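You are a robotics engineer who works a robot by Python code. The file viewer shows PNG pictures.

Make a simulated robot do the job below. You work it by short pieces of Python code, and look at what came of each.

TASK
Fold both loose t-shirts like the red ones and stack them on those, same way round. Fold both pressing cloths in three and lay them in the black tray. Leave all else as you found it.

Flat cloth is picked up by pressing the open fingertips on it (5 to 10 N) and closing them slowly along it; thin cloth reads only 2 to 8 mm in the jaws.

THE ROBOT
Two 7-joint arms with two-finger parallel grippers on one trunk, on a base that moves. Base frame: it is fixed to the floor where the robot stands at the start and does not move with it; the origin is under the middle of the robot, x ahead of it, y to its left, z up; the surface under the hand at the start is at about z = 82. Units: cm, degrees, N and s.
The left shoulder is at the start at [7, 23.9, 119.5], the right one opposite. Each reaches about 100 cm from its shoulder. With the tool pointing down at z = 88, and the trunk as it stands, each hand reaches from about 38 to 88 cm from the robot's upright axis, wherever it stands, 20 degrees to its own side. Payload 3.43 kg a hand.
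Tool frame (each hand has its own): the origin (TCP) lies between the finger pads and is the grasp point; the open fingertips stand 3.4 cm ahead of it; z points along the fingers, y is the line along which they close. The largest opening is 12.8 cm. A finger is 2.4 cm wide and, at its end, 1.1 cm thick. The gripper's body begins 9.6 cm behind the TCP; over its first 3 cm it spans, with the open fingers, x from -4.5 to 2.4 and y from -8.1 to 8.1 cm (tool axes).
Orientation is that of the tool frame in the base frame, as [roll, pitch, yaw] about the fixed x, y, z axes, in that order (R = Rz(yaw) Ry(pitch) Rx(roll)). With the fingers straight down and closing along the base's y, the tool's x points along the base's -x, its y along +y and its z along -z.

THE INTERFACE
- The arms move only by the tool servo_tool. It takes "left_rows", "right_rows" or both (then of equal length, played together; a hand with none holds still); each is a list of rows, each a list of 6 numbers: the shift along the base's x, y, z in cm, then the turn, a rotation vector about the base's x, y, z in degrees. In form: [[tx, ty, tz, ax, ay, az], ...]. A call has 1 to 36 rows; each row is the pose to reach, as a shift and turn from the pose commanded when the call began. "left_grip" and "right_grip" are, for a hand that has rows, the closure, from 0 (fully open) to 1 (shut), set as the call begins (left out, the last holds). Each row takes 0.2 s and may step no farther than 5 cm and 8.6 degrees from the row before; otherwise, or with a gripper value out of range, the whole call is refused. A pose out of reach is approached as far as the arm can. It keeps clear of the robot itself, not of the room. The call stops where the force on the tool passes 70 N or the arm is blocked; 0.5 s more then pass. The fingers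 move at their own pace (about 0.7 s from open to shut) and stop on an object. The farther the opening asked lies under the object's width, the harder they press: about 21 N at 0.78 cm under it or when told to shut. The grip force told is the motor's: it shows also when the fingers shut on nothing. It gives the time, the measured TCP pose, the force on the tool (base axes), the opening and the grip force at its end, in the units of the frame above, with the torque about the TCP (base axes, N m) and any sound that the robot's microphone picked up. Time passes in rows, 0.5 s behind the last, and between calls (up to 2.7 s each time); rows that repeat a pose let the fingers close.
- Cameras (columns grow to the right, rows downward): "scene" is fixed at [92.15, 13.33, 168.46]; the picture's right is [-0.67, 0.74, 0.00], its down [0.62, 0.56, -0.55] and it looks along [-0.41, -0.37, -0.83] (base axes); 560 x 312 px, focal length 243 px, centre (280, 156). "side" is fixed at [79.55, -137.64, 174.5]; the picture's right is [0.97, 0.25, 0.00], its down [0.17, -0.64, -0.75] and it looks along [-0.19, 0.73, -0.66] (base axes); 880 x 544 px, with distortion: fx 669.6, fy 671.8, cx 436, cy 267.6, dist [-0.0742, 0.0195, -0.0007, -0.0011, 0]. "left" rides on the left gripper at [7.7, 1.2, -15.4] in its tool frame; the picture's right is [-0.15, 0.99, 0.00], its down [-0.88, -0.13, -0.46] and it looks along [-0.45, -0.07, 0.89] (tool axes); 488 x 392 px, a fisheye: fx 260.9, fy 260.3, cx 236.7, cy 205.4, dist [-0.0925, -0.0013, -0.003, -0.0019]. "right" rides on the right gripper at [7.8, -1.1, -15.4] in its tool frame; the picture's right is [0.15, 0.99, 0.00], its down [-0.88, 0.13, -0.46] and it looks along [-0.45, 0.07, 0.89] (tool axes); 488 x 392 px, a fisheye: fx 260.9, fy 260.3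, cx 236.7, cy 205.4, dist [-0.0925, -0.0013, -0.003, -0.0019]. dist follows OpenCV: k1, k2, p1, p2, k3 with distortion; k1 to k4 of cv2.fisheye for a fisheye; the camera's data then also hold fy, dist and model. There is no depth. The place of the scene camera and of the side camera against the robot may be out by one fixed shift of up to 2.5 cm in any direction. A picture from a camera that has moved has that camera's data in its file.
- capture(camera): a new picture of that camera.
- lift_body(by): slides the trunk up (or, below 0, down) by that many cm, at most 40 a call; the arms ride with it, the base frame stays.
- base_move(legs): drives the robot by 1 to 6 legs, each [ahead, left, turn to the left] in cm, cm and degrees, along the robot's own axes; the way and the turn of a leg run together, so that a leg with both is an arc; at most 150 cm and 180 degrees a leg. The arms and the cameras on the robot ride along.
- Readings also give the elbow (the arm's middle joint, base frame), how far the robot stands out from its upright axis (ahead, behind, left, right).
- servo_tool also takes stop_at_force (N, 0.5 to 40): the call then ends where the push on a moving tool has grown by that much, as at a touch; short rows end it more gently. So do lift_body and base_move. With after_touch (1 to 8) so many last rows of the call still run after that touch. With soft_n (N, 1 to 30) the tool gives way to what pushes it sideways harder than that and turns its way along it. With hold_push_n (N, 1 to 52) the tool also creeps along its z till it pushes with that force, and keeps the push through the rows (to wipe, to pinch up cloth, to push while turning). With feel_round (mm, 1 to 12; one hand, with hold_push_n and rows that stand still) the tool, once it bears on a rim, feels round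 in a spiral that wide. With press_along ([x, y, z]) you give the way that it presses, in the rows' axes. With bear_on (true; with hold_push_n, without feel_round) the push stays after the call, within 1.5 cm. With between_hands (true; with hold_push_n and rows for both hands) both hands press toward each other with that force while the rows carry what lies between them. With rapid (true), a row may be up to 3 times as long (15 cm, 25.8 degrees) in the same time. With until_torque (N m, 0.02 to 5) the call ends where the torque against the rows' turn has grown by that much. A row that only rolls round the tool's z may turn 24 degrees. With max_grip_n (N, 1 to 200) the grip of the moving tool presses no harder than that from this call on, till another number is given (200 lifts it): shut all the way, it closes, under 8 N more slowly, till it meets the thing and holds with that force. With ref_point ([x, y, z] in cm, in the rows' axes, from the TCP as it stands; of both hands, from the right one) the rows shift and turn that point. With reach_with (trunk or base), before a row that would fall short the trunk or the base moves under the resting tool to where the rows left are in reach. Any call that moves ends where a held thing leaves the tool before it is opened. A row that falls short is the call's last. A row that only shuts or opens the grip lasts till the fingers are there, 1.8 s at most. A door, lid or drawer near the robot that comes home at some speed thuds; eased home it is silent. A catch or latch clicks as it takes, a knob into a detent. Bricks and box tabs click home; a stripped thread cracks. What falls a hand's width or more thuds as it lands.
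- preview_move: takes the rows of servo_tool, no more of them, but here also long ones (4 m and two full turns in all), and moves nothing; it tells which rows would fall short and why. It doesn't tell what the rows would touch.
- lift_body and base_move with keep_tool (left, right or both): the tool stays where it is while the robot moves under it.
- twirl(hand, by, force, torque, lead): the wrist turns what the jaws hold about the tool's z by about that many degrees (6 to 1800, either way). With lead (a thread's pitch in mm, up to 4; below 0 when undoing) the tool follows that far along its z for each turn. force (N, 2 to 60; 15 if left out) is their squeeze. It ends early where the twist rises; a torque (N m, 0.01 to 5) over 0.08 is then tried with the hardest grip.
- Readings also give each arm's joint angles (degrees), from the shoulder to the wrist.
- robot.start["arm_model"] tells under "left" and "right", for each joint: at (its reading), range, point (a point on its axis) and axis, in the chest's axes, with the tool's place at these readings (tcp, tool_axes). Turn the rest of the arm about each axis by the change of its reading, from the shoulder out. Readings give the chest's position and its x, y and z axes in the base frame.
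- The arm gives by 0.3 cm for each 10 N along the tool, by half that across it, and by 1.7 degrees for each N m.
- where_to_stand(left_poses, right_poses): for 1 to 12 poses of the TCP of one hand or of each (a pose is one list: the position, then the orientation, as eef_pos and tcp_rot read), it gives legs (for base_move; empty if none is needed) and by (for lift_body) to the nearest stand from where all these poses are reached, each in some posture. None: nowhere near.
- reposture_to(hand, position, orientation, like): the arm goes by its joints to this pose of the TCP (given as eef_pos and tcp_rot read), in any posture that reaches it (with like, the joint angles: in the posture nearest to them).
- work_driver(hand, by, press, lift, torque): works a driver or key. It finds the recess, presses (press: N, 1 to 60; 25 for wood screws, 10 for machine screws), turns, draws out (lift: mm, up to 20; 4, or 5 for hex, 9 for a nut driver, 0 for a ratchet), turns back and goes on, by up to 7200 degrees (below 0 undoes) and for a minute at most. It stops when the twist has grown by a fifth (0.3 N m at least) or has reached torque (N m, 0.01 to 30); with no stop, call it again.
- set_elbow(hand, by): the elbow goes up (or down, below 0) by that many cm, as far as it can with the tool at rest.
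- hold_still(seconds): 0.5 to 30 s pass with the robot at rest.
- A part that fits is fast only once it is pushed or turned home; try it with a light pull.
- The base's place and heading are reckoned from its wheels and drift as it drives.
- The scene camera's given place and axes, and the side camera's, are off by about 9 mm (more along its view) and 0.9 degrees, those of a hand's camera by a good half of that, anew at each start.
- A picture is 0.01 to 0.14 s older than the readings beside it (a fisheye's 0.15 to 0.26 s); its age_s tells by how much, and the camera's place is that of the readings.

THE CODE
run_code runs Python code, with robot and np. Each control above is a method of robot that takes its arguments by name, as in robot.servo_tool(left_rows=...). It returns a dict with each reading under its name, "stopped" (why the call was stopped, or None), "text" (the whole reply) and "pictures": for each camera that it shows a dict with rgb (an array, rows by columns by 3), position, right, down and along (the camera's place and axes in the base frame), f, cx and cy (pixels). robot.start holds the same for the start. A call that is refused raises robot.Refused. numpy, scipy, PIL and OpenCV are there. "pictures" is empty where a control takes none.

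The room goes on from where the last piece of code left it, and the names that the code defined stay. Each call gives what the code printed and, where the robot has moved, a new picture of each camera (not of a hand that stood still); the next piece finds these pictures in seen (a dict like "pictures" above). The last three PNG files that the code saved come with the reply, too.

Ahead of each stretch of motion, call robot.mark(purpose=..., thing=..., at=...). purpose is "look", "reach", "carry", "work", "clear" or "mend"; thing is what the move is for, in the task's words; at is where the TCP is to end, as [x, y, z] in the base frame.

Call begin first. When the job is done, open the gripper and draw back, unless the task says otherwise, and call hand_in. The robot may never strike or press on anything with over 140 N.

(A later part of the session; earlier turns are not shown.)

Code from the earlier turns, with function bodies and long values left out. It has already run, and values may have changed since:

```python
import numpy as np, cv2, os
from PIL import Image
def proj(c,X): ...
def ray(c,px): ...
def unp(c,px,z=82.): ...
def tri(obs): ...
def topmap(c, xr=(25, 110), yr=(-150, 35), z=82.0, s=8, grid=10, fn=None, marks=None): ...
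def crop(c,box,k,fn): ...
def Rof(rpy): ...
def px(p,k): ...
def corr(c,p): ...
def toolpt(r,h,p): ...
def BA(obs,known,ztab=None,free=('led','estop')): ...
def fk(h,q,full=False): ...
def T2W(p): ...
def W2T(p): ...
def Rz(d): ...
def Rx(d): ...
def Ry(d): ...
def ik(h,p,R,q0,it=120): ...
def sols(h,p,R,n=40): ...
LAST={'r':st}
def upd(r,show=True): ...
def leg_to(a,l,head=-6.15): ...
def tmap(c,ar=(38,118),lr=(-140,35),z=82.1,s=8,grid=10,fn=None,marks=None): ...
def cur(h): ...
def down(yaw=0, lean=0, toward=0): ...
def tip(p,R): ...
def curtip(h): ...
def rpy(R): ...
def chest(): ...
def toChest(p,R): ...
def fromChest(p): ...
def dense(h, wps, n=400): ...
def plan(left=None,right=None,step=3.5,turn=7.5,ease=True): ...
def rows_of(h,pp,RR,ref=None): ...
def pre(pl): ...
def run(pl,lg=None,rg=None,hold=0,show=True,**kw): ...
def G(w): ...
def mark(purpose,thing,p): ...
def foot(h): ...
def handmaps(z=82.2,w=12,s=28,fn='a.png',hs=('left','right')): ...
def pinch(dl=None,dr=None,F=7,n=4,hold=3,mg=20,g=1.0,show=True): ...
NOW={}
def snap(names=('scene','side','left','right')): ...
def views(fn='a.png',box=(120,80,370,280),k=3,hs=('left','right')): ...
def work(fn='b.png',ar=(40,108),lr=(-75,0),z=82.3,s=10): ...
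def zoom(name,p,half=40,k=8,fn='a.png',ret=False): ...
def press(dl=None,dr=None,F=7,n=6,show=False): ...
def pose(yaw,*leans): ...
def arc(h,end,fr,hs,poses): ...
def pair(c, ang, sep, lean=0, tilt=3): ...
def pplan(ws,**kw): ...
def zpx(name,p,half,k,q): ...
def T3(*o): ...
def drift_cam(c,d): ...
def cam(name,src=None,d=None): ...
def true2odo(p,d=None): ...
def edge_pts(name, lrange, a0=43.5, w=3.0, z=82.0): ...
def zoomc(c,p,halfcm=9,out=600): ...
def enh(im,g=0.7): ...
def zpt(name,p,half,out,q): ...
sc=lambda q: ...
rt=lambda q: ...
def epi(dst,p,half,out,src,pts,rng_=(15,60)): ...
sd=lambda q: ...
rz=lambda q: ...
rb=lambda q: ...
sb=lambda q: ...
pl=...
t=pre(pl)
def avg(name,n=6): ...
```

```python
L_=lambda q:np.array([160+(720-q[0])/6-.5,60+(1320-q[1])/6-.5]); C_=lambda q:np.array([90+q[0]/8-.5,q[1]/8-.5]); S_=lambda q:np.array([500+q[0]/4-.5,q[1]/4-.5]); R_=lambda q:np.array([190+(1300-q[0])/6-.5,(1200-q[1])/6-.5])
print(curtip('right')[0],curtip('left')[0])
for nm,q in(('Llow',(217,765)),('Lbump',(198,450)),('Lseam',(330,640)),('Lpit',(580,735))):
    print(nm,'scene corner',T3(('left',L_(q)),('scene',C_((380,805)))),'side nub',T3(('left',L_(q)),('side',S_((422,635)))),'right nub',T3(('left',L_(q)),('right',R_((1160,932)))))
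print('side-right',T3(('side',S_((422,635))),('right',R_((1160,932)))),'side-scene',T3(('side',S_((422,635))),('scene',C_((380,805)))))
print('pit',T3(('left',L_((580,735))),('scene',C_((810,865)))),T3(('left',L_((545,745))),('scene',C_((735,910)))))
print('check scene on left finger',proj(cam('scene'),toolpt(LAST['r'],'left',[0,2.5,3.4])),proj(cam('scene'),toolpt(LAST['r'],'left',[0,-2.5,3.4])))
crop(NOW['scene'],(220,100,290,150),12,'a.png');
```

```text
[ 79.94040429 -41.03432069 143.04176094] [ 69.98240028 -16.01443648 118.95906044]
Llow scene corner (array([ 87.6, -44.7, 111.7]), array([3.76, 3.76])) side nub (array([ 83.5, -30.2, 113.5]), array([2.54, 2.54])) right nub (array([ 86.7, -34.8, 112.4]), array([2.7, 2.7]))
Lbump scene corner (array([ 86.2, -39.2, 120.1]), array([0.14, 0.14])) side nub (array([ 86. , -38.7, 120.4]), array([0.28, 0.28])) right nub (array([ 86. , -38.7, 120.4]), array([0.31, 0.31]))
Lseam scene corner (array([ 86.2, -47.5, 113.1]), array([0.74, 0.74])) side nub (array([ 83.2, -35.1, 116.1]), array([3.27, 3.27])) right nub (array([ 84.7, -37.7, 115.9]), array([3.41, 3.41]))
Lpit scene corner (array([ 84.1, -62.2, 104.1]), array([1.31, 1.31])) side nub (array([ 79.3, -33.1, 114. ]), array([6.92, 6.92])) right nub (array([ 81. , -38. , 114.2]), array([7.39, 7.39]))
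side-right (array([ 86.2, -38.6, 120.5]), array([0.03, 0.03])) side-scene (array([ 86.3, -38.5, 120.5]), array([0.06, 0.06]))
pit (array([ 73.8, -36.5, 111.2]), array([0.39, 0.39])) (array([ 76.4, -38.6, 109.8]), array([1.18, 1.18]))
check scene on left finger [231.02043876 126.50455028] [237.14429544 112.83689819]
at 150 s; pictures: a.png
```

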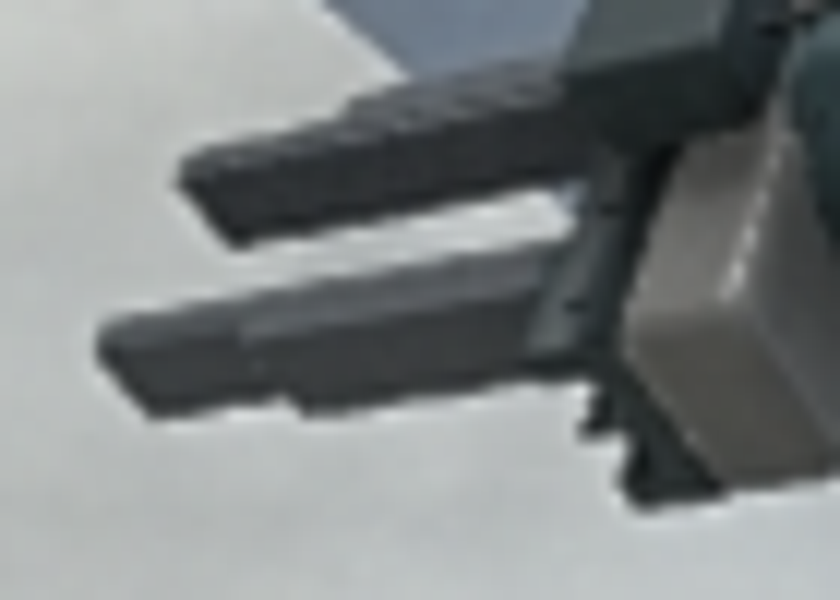

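```python
pl=plan(left=[([72,-19,122],pose(-78,(64,102))),([73,-23,126],pose(-98,(66,82)))],
        right=[([77,-42,143],pose(133,(40,250))),([75,-43,143],pose(195,(33,250)))],step=3.5,turn=7.5)
t=pre(pl)
if 'short' not in t:
    mark('reach','teal t-shirt',pl['left'][0][-1]); r=run(pl,hold=4)
    snap()
    for n in('left','scene','side'): avg(n,4)
    p=curtip('right')[0]-[0,0,22]
    Image.fromarray(np.hstack([enh(zoomc(cam('left'),p,14,620)[0],.55)[::-1,::-1],enh(zoomc(cam('side'),p,20,620)[0],.55),enh(zoomc(cam('scene'),p,20,620)[0],.55)])).save('a.png')
```

```text
rows 18 | every row is in reach
stopped: None | t 154.1
  left T [ 73.4  -19.87 127.36] rot [179.4, 65.9, 75.0] F [0.1, -2.0, 0.3] gap 3.94 gf 0.0 q [73, 50, -52, 95, 135, -76, -54]
  right T [ 74.37 -44.74 145.89] rot [-152.0, -17.7, 4.3] F [0.1, 1.3, -0.8] gap 0.2 gf 21.3 q [105, 28, -53, 88, 106, -100, -123]
   left joints allow a turn about the tool's z of: [130.0, -250.0] | right joints allow a turn about the tool's z of: [330.0, -50.0] | robot x, y, heading: [10.45, -38.81, -5.8] | chest position: [10.96, -38.77, 130.37]
at 154 s; pictures: scene, right, left, side, a.png
```

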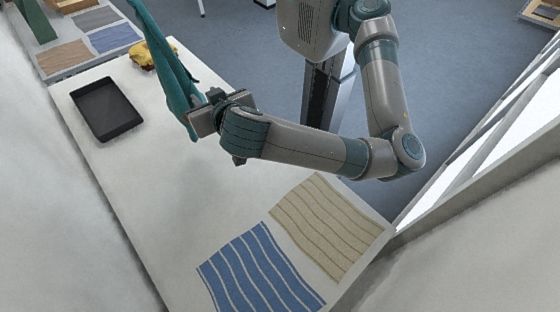

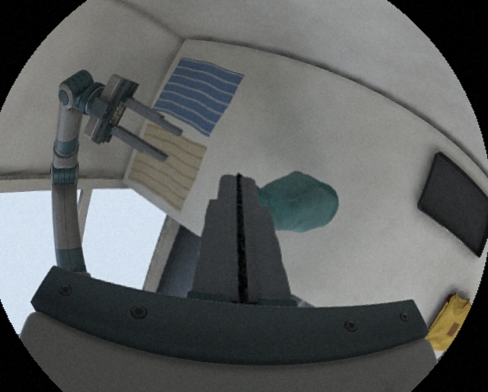

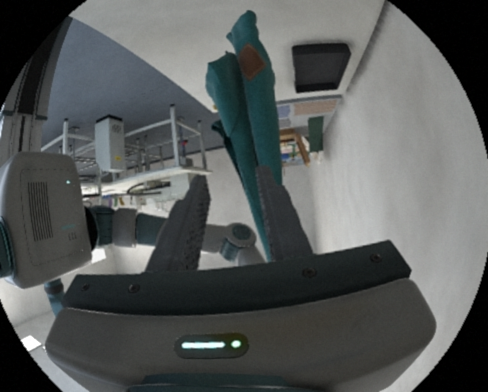

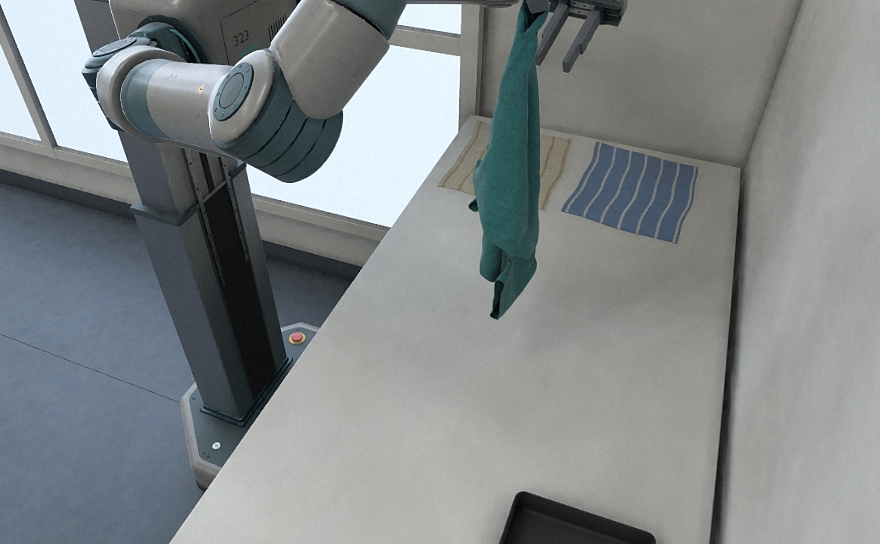

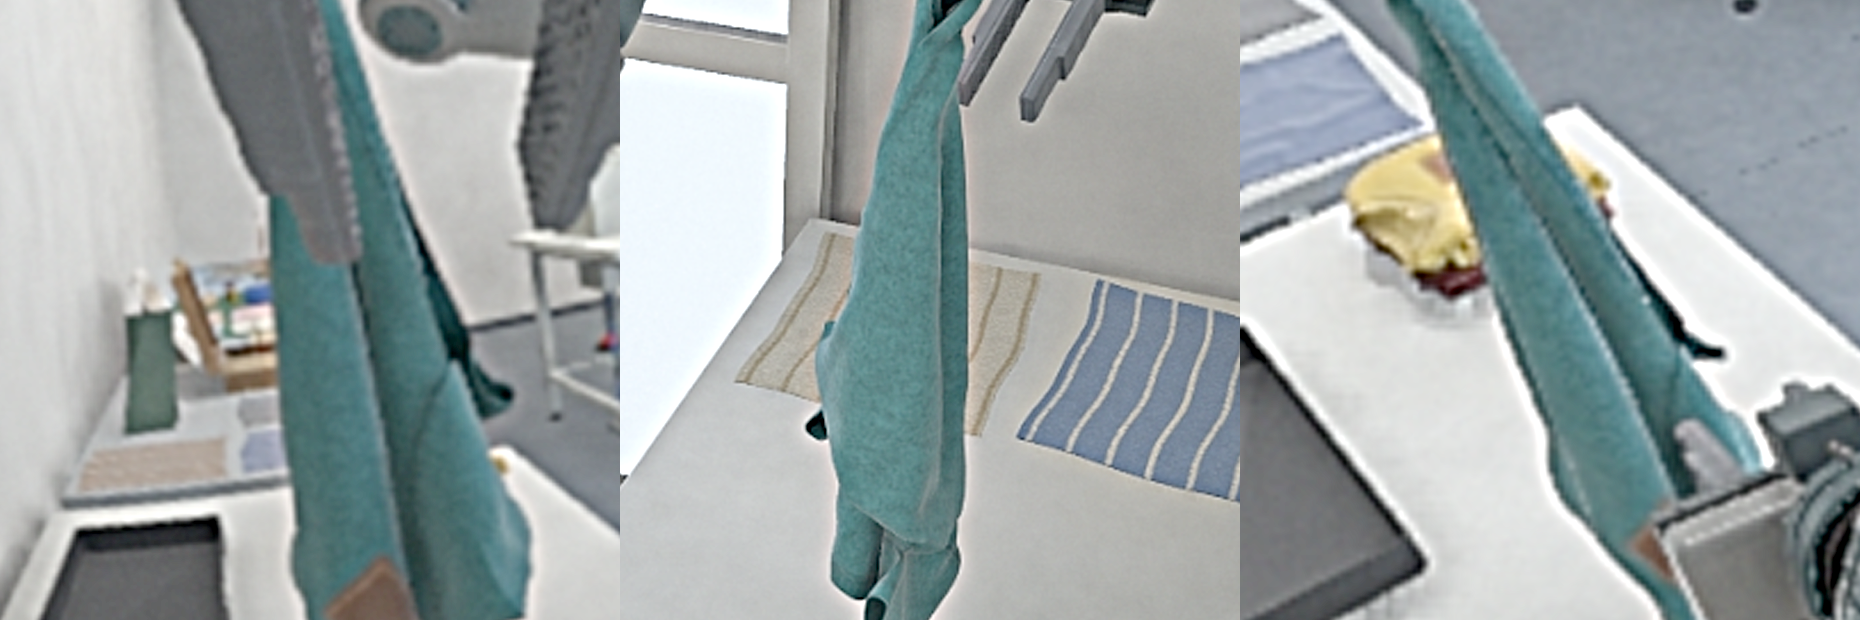

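```python
lz=lambda q:zpt('left',p,14,620,(619-q[0],619-q[1])); sz=lambda q:zpt('side',p,20,620,q); cz=lambda q:zpt('scene',p,20,620,q)
print(T3(('left',lz((511,395))),('side',sz((187,428)))),T3(('left',lz((511,395))),('scene',cz((486,352)))),T3(('side',sz((187,428))),('scene',cz((486,352)))))
q=T3(('left',lz((511,395))),('side',sz((187,428))))[0]
Image.fromarray(np.hstack([enh(zoomc(cam('left'),q,6,620)[0],.45)[::-1,::-1],enh(zoomc(cam('side'),q,6,620)[0],.45),enh(zoomc(cam('scene'),q,6,620)[0],.45)])).save('a.png')
```

```text
(array([ 66.8, -46.6, 113.4]), array([1.8, 1.8])) (array([ 67.4, -39.2, 116.3]), array([0.13, 0.13])) (array([ 66.6, -44.7, 111.4]), array([1.17, 1.17]))
at 154 s; pictures: a.png
```

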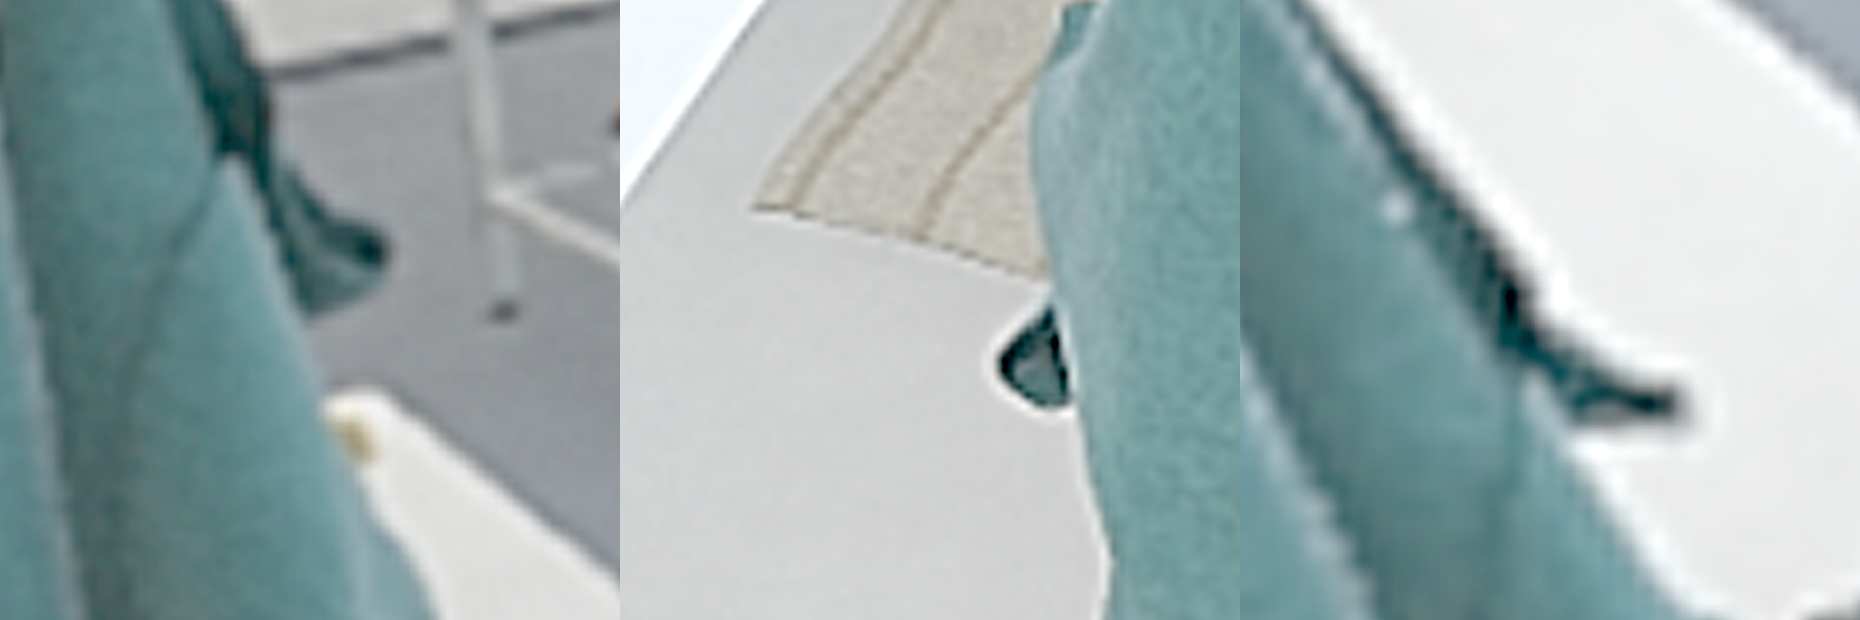

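```python
print(T3(('left',lz((511,395))),('side',sz((196,352)))),T3(('scene',cz((486,352))),('side',sz((196,352)))))
q=[68,-45,117]
Image.fromarray(np.hstack([epi('side',q,12,620,'left',[lz((511,395))],(30,55)),epi('scene',q,12,620,'left',[lz((511,395))],(30,55)),epi('right',q,16,620,'left',[lz((511,395))],(30,55))])).save('a.png')
print(W2T(cam('left')['position']))
```

```text
(array([ 66.9, -41.8, 115.4]), array([0.39, 0.39])) (array([ 66.9, -41.1, 114.7]), array([0.08, 0.08]))
[ 77.5266071   -2.54806551 126.78133699]
at 154 s; pictures: a.png
```

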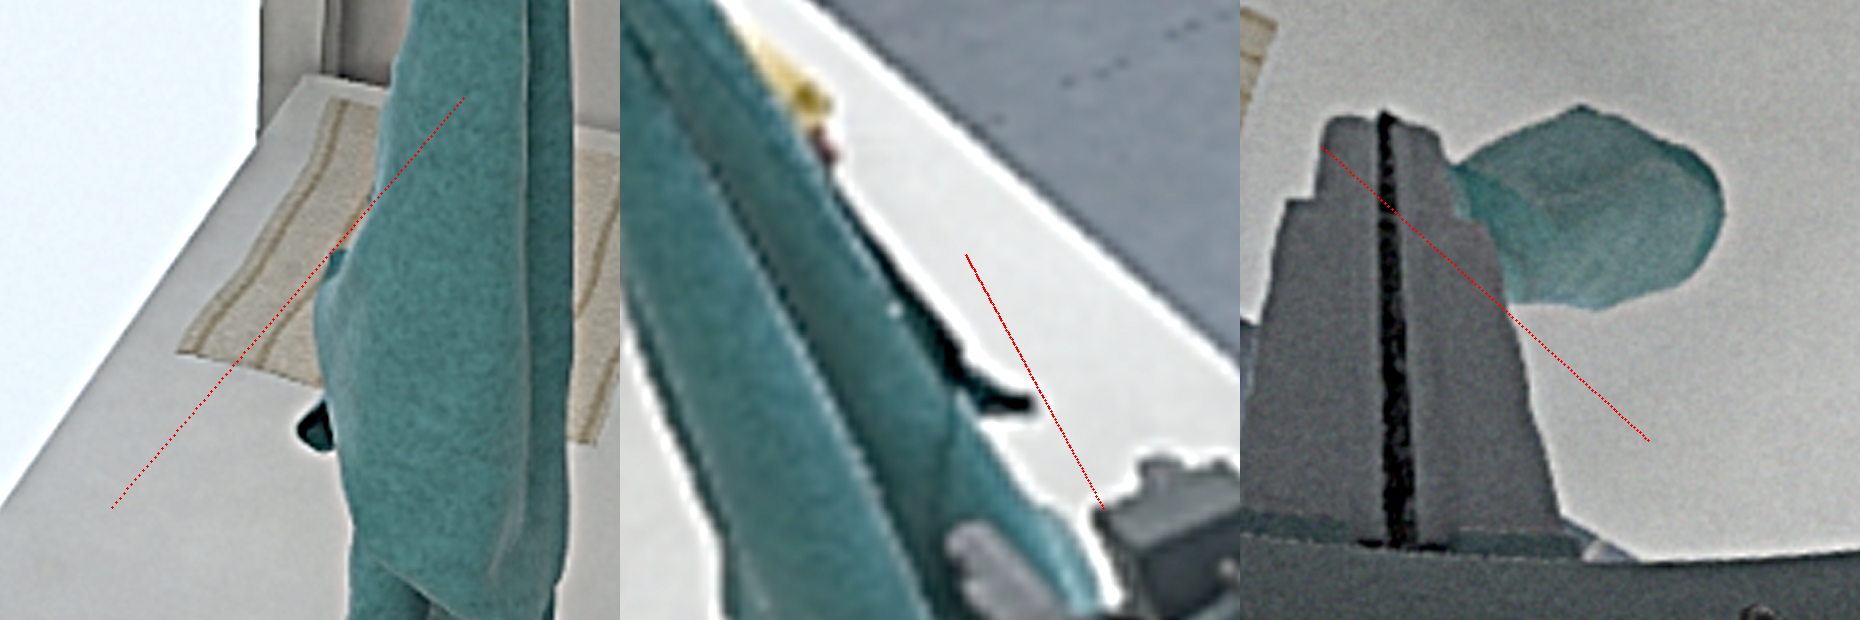

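```python
cn=np.array([73.2,-40.3,116.6]); Rg=pose(-62,(66,118))
pl=plan(left=[(cn-7*Rg[:,2],Rg)],right=[([81,-43,143],pose(195,(33,250)))],step=2.2,turn=7)
t=pre(pl)
if 'short' not in t:
    mark('reach','teal t-shirt',pl['left'][0][-1]); r=run(pl,hold=3,lg=G(4.5))
    old=dict(NOW); snap()
    for n in('left','scene','side'): avg(n,4)
    q=cn
    Image.fromarray(np.hstack([enh(zoomc(cam('left'),q,6,620)[0],.45)[::-1,::-1],enh(zoomc(cam('side'),q,8,620)[0],.45),enh(zoomc(cam('scene'),q,8,620)[0],.45)])).save('a.png')
```

```text
rows 8 | every row is in reach
stopped: None | t 158.5
  left T [ 68.77 -31.93 120.9 ] rot [-179.3, 65.8, 112.6] F [-1.7, -1.0, 0.0] gap 4.54 gf 0.0 q [72, 52, -66, 134, 64, -42, 26]
  right T [ 80.42 -44.75 145.8 ] rot [-152.1, -18.5, 4.4] F [0.5, 0.1, -0.8] gap 0.2 gf 20.3 q [105, 24, -54, 76, 101, -100, -133]
   left joints allow a turn about the tool's z of: [320.0, -180.0] | right joints allow a turn about the tool's z of: [330.0, -30.0] | robot x, y, heading: [10.45, -38.81, -5.8] | chest position: [10.94, -38.79, 130.41]
at 159 s; pictures: scene, right, left, side, a.png
```

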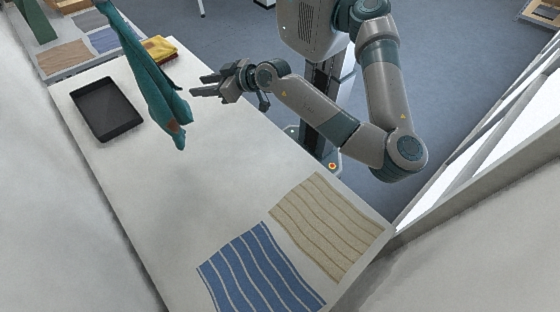

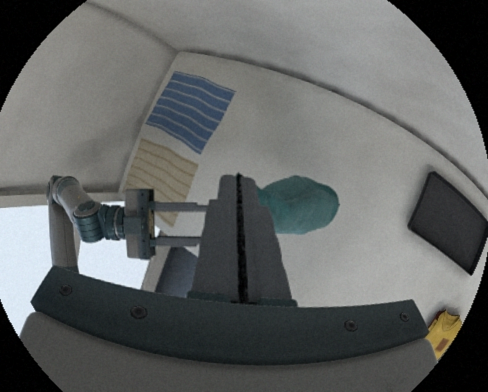

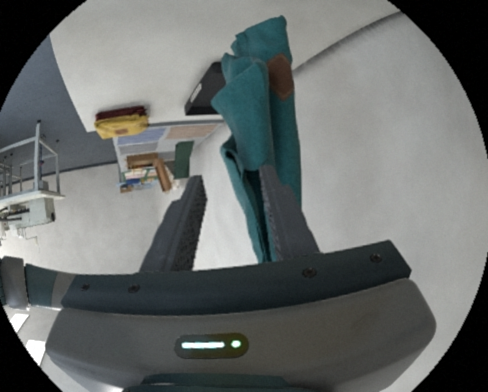

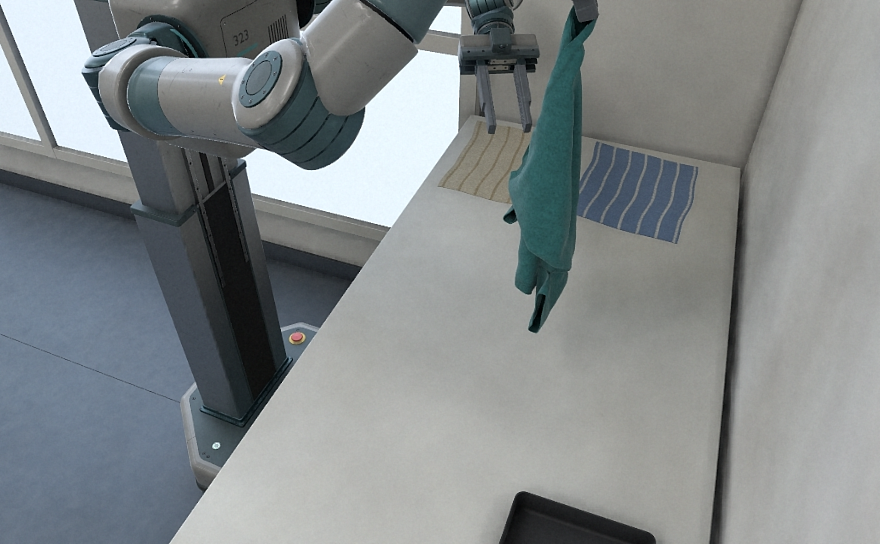

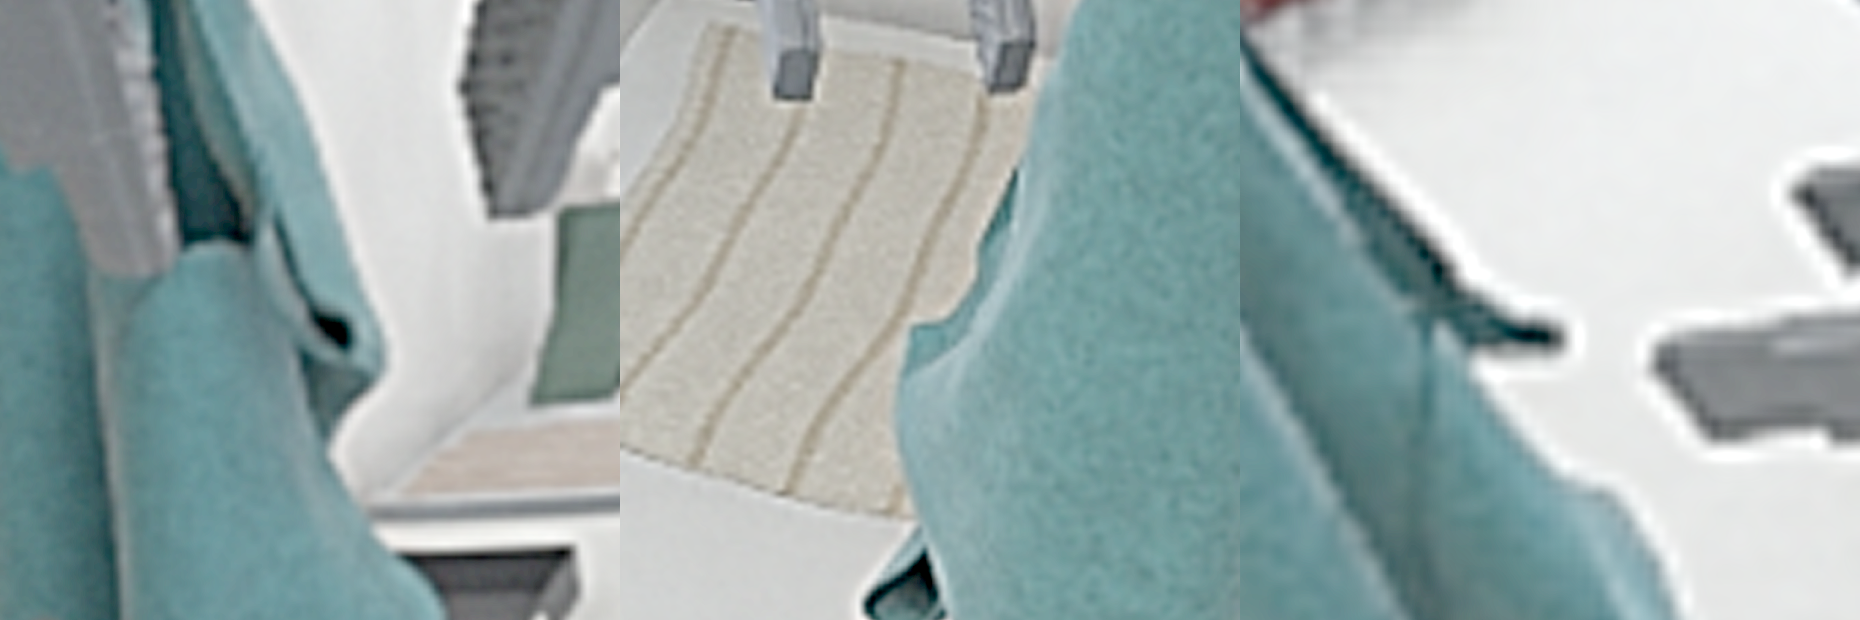

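```python
import inspect
snap()
from PIL import Image
print(curtip('left'),curtip('right'))
ims=[Image.fromarray(NOW[k]['rgb']) for k in ['side','scene','left','right']]
W=Image.new('RGB',(1460,950))
W.paste(ims[0],(0,0));W.paste(ims[1],(890,0));W.paste(ims[2],(0,550));W.paste(ims[3],(500,550))
W.save('/tmp/all.png')
```

```text
(array([ 70.22124257, -34.66539664, 119.5063657 ]), array([[-0.19716838,  0.88202116,  0.42797582],
       [ 0.35939049,  0.47118318, -0.80549667],
       [-0.91212012, -0.00500803, -0.40989244]])) (array([ 81.06323503, -43.01368513, 142.9504741 ]), array([[ 0.93229272,  0.30777814,  0.19000763],
       [ 0.1736319 , -0.84164097,  0.51136332],
       [ 0.31730466, -0.44374891, -0.83809585]]))
at 159 s; pictures: all.png
```

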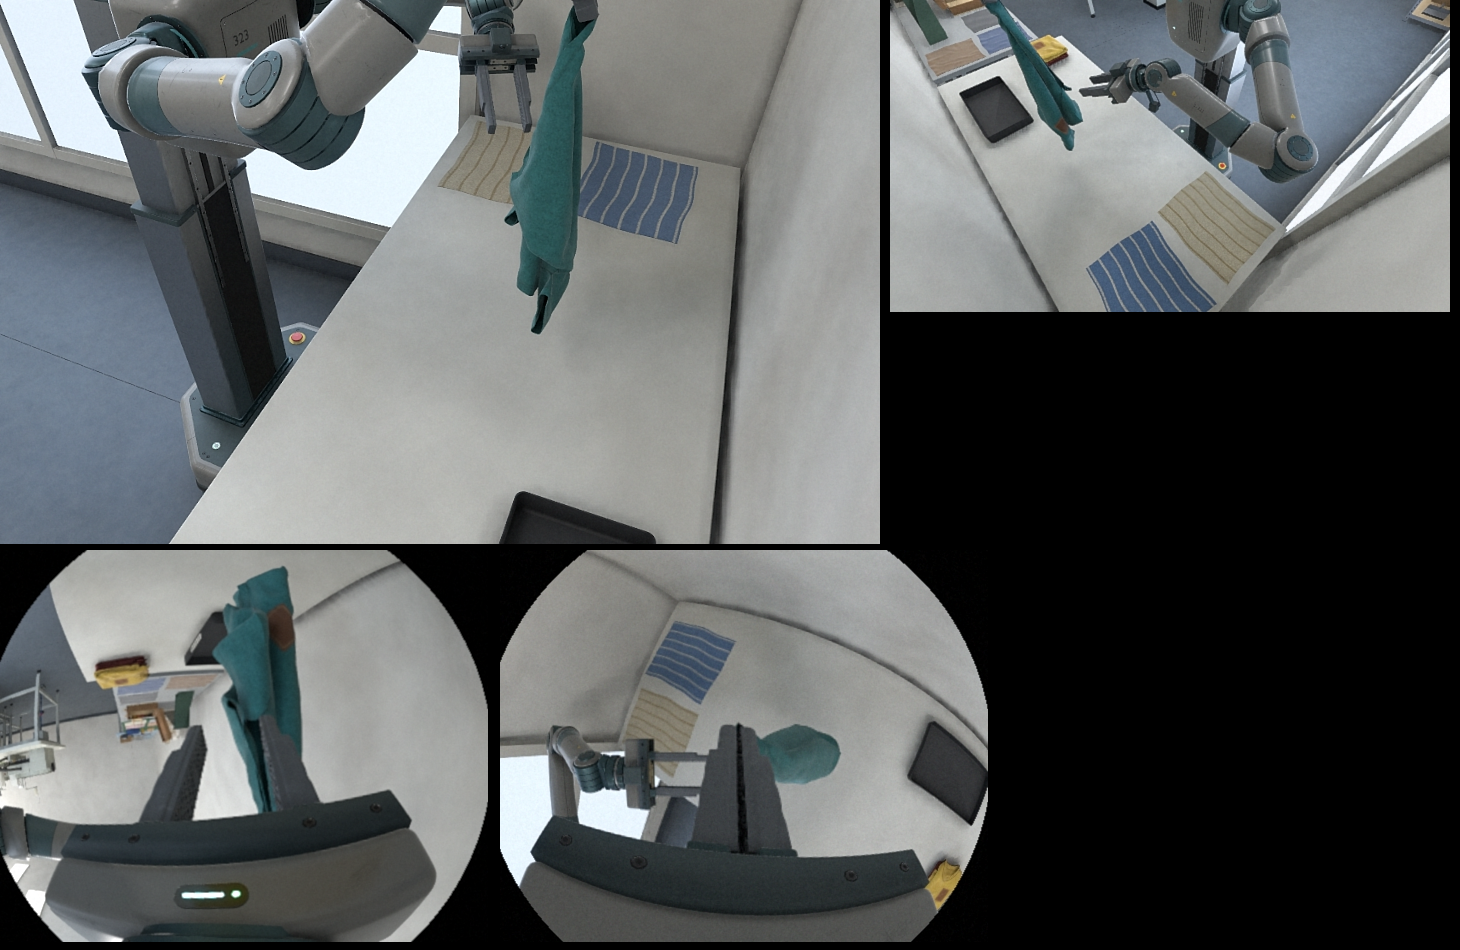

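```python
q=np.array([73.2,-40.3,116.6])
cs={n:avg(n,6) for n in ['left','side','scene']}
print(type(cs['left']), cs['left'].keys() if isinstance(cs['left'],dict) else None)
```

```text
<class 'NoneType'> None
at 159 s; pictures: none, as the robot has not moved
```

```python
def topil(im):
    return im if isinstance(im,Image.Image) else Image.fromarray(np.asarray(im).astype(np.uint8))
import cv2
from PIL import ImageDraw
ZM={}
def panel(q,spec=(('left',6),('side',8),('scene',8)),out=620,fn='/tmp/a.png',pts=None,g=0.7):
    W=Image.new('RGB',(out*len(spec),out))
    for i,(n,h) in enumerate(spec):
        c=cam(n)
        im,M=zoomc(c,np.array(q,float),h,out)
        ZM[n]=(M,c)
        im=topil(im)
        a=np.asarray(im).astype(float)/255
        im=Image.fromarray((255*a**g).astype(np.uint8))
        W.paste(im,(i*out,0))
    W.save(fn)
    return W
W=panel(q)
print(ZM['left'][0])
```

```text
[[  0.18368378   0.         176.92942658]
 [  0.           0.18368378 101.35498053]]
at 159 s; pictures: a.png
```

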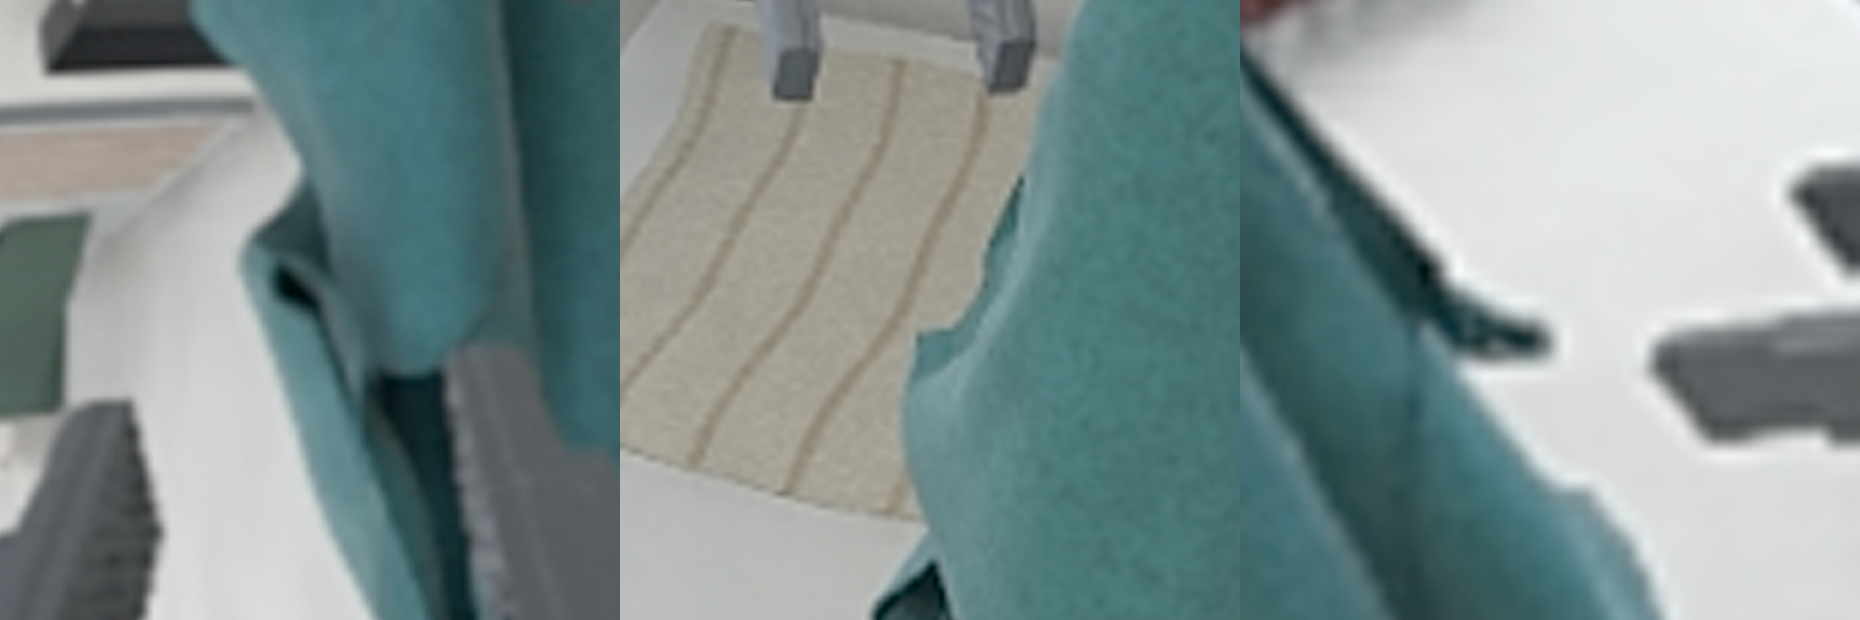

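```python
def zp(n,p):
    M,c=ZM[n]; return (c,M@np.array([p[0],p[1],1.0]))
def TZ(*o):
    obs=[zp(n,p) for n,p in o]
    X=tri(obs)
    X=X[0] if isinstance(X,tuple) else X
    res=[np.round(np.array(proj(c,X)).ravel()[:2]-px,1) for c,px in obs]
    return np.round(X,2),res
print(TZ(('left',(255,255)),('side',(297,335)),('scene',(305,338))))
print(TZ(('left',(255,255)),('side',(297,335))))
print(TZ(('left',(255,255)),('scene',(305,338))))
print(TZ(('side',(297,335)),('scene',(305,338))))
# finger tips check
r=LAST['r']
for sy in (1,-1):
    p=toolpt(r,'left',[0,sy*(2.25+0.55),3.4])
    print(p,[np.round(np.linalg.solve(np.vstack([ZM[n][0],[0,0,1]]),np.r_[np.array(proj(ZM[n][1],p)).ravel()[:2],1])[:2]) for n in ZM])
print(r['text'])
```

```text
(array([ 68.17, -48.35, 115.6 ]), [array([5.1, 2. ]), array([-0.7,  2.6]), array([ 1.4, -0.7])])
(array([ 67.81, -47.69, 115.52]), [array([3.5, 0.2]), array([-2.3,  0.3])])
(array([ 68.14, -49.47, 114.95]), [array([ 1.3, -1.6]), array([ 0.1, -0.7])])
(array([ 68.48, -48.17, 115.87]), [array([1.6, 0.8]), array([ 0.6, -0.6])])
[ 68.70012907 -40.94167528 119.49234322] [array([492., 423.]), array([374.,  76.]), array([446., 355.])]
[ 63.50655656 -43.0359575  119.52038818] [array([119., 475.]), array([164.,  87.]), array([578., 193.])]
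clock: 158.5
left_eef_pos: [64.95, -39.11, 120.9]
left_tcp_rot: [-179.3, 65.8, 112.6]
left_contact_force: [-1.7, -1.0, 0.0]
left_mean force: [-1.69, -1.41, 0.06]
left_torque: [0.12, -0.08, 0.28]
left_finger_gap: 4.54
left_gripper_force: 0.0
left_joint angles: [71.8, 51.9, -66.5, 134.2, 63.7, -41.9, 26.0]
left_elbow: [50.6, 13.2, 122.7]
right_eef_pos: [75.16, -53.11, 145.8]
right_tcp_rot: [-152.1, -18.5, 4.4]
right_contact_force: [0.5, 0.1, -0.8]
right_mean force: [0.51, 0.59, -0.56]
right_torque: [0.01, 0.03, 0.05]
right_finger_gap: 0.2
right_gripper_force: 20.3
right_joint angles: [104.8, 24.1, -54.3, 76.4, 101.3, -100.4, -133.2]
right_elbow: [51.6, -82.2, 142.6]
left joints allow a turn about the tool's z of: [320.0, -180.0]
right joints allow a turn about the tool's z of: [330.0, -30.0]
trunk travel left (down, up): [-78.4, 15.6]
robot x, y, heading: [10.45, -38.81, -5.8]
stands out: [72.0, 30.0, 64.0, 48.0]
chest position: [10.94, -38.79, 130.41]
chest axes: [[0.9949, -0.1012, -0.0043], [0.1012, 0.9949, -0.0005], [0.0043, 0.0, 1.0]]
at 159 s; pictures: none, as the robot has not moved
```

```python
print(W2T if not callable(W2T) else 'callable')
def toT(X): return W2T(X) if callable(W2T) else W2T@X
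def toW(X): return T2W(X) if callable(T2W) else T2W@X
def TZ(*o):
    obs=[zp(n,p) for n,p in o]
    X=tri(obs)
    X=X[0] if isinstance(X,tuple) else X
    res=[np.round(np.array(proj(c,X)).ravel()[:2]-px,1) for c,px in obs]
    return np.round(toT(X),2),res
print(TZ(('left',(250,255)),('side',(284,346)),('scene',(320,330))))
print('sleeve',TZ(('left',(410,365)),('side',(277,400)),('scene',(355,485))))
print('sleeve',TZ(('left',(410,365)),('scene',(355,485))))
print('sleeve',TZ(('left',(410,365)),('side',(277,400))))
def zinv(n,X):
    M,c=ZM[n]; return np.linalg.solve(np.vstack([M,[0,0,1]]),np.r_[np.array(proj(c,toW(np.array(X,float)))).ravel()[:2],1])[:2]
W=panel([73.5,-41,115],spec=(('left',10),('side',14),('scene',14)),g=0.6)
```

```text
callable
(array([ 72.71, -40.93, 115.48]), [array([3.2, 1.3]), array([-0.5,  1.6]), array([ 0.9, -0.4])])
sleeve (array([ 73.87, -39.18, 115.1 ]), [array([-10. , -26.3]), array([10.9, -9.7]), array([-1.8, -6.4])])
sleeve (array([ 74.15, -35.76, 117.16]), [array([ 11.7, -13.2]), array([ 0.7, -5.4])])
sleeve (array([ 75.03, -43.52, 117.03]), [array([-14.7,  -2.8]), array([11.5, -3.7])])
at 159 s; pictures: a.png
```

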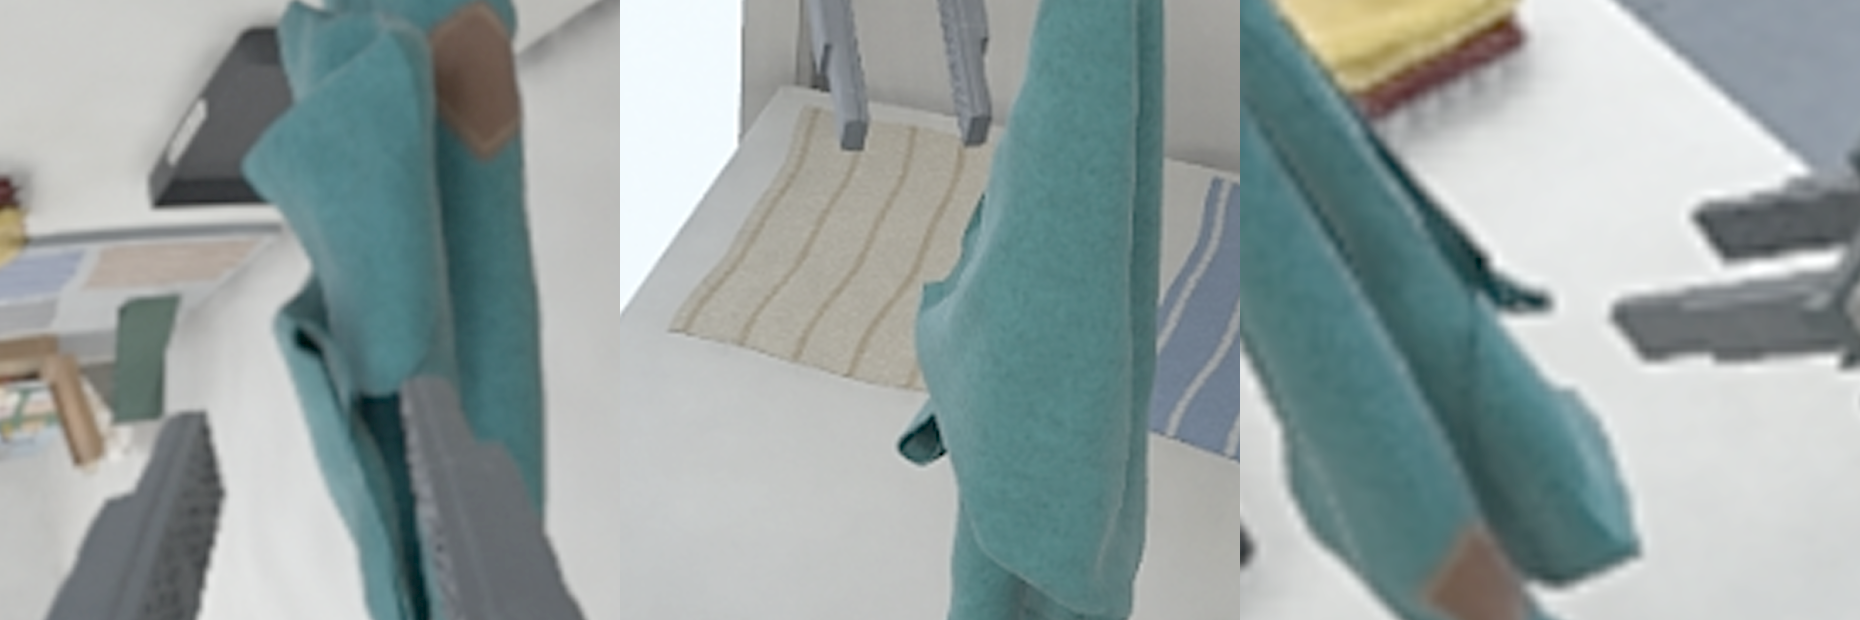

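```python
print('sleeve top',TZ(('left',(390,388)),('scene',(335,392))))
print('sleeve cuff',TZ(('left',(245,165)),('side',(285,445))))
print('sleeve cuff',TZ(('left',(245,165)),('side',(285,445)),('scene',(385,470))))
print('sleeve low',TZ(('left',(390,28)),('scene',(398,552))))
print('corner',TZ(('left',(282,318)),('side',(297,290)),('scene',(315,298))))
print('corner',TZ(('left',(282,318)),('side',(297,290))))
print('corner',TZ(('left',(282,318)),('scene',(315,298))))
print('hem kink',TZ(('left',(355,410)),('scene',(255,265))))
print('hem kink',TZ(('left',(320,420)),('scene',(255,265))))
print('hem kink',TZ(('left',(320,420)),('side',(335,240))))
c=ZM['left'][1]; print(toT(np.array(c['position'])))
```

```text
sleeve top (array([ 74.4 , -35.57, 117.16]), [array([ 11.7, -13.3]), array([ 0.7, -5.5])])
sleeve cuff (array([ 73.12, -43.25, 108.91]), [array([ 2.8, -0. ]), array([-2.2,  0.1])])
sleeve cuff (array([ 72.96, -41.22, 107.83]), [array([  6.5, -14.3]), array([ 0.1, -2. ]), array([-1.3, -5.2])])
sleeve low (array([ 75.44, -36.11, 106.35]), [array([ 1.1, -2.1]), array([-0.3, -0.8])])
corner (array([ 72.79, -40.87, 115.46]), [array([3.2, 1.7]), array([-0.2,  1.9]), array([ 1.1, -0.4])])
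corner (array([ 72.46, -40.37, 115.37]), [array([2. , 0.1]), array([-1.4,  0.2])])
corner (array([ 72.88, -41.68, 114.98]), [array([ 0.7, -0.9]), array([ 0. , -0.4])])
hem kink (array([ 74.69, -40.85, 118.28]), [array([ 1. , -1.2]), array([ 0.1, -0.6])])
hem kink (array([ 74.2 , -41.68, 118.1 ]), [array([ 3.9, -4.5]), array([ 0.4, -2.2])])
hem kink (array([ 73.9 , -41.15, 118.71]), [array([4.2, 0.7]), array([-3. ,  0.8])])
[ 61.84726794 -15.54157647 120.32813861]
at 159 s; pictures: none, as the robot has not moved
```

```python
Rl=pose(-47,(66,133))
print(np.round(Rl,2))
zd=Rl[:,2]; yd=Rl[:,1]
C=np.array([72.6,-40.6,115.4])
tgt=C+0.45*yd+2.3*zd+[0,0,0.4]
prep=tgt-4.0*zd
pl=plan(left=[(prep,Rl)],step=2.0,turn=5)
t=pre(pl); print(t)
```

```text
[[-0.28  0.73  0.62]
 [ 0.3   0.68 -0.67]
 [-0.91 -0.   -0.41]]
rows 4 | every row is in reach
every row is in reach
at 159 s; pictures: scene, side
```

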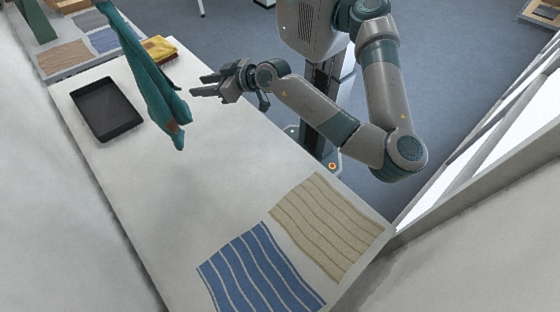

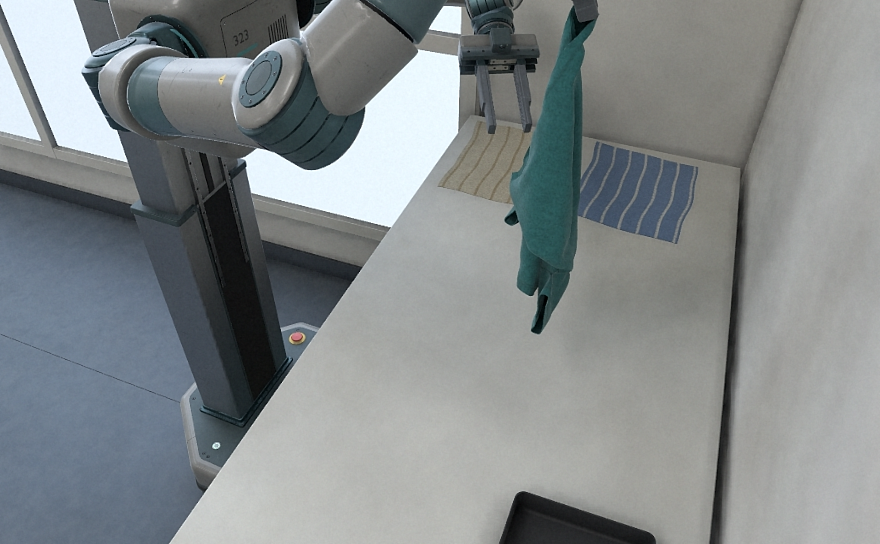

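```python
mark('reach','teal t-shirt',tgt)
r=run(pl,lg=G(2.8))
snap()
W=panel(C,spec=(('left',7),('side',9),('scene',9)),g=0.6)
```

```text
stopped: None | t 160.5
  left T [ 69.77 -36.86 117.82] rot [179.9, 66.0, 126.6] F [-2.7, -0.8, -0.1] gap 2.85 gf 0.1 q [65, 38, -66, 139, 34, -64, 51]
  right T [ 80.34 -44.76 145.81] rot [-152.1, -18.5, 4.4] F [0.5, 1.3, -0.8] gap 0.2 gf 21.2 q [105, 24, -54, 76, 101, -100, -133]
   left joints allow a turn about the tool's z of: [310.0, -180.0] | robot x, y, heading: [10.45, -38.81, -5.8] | chest position: [10.94, -38.82, 130.37]
at 161 s; pictures: scene, left, side, a.png
```

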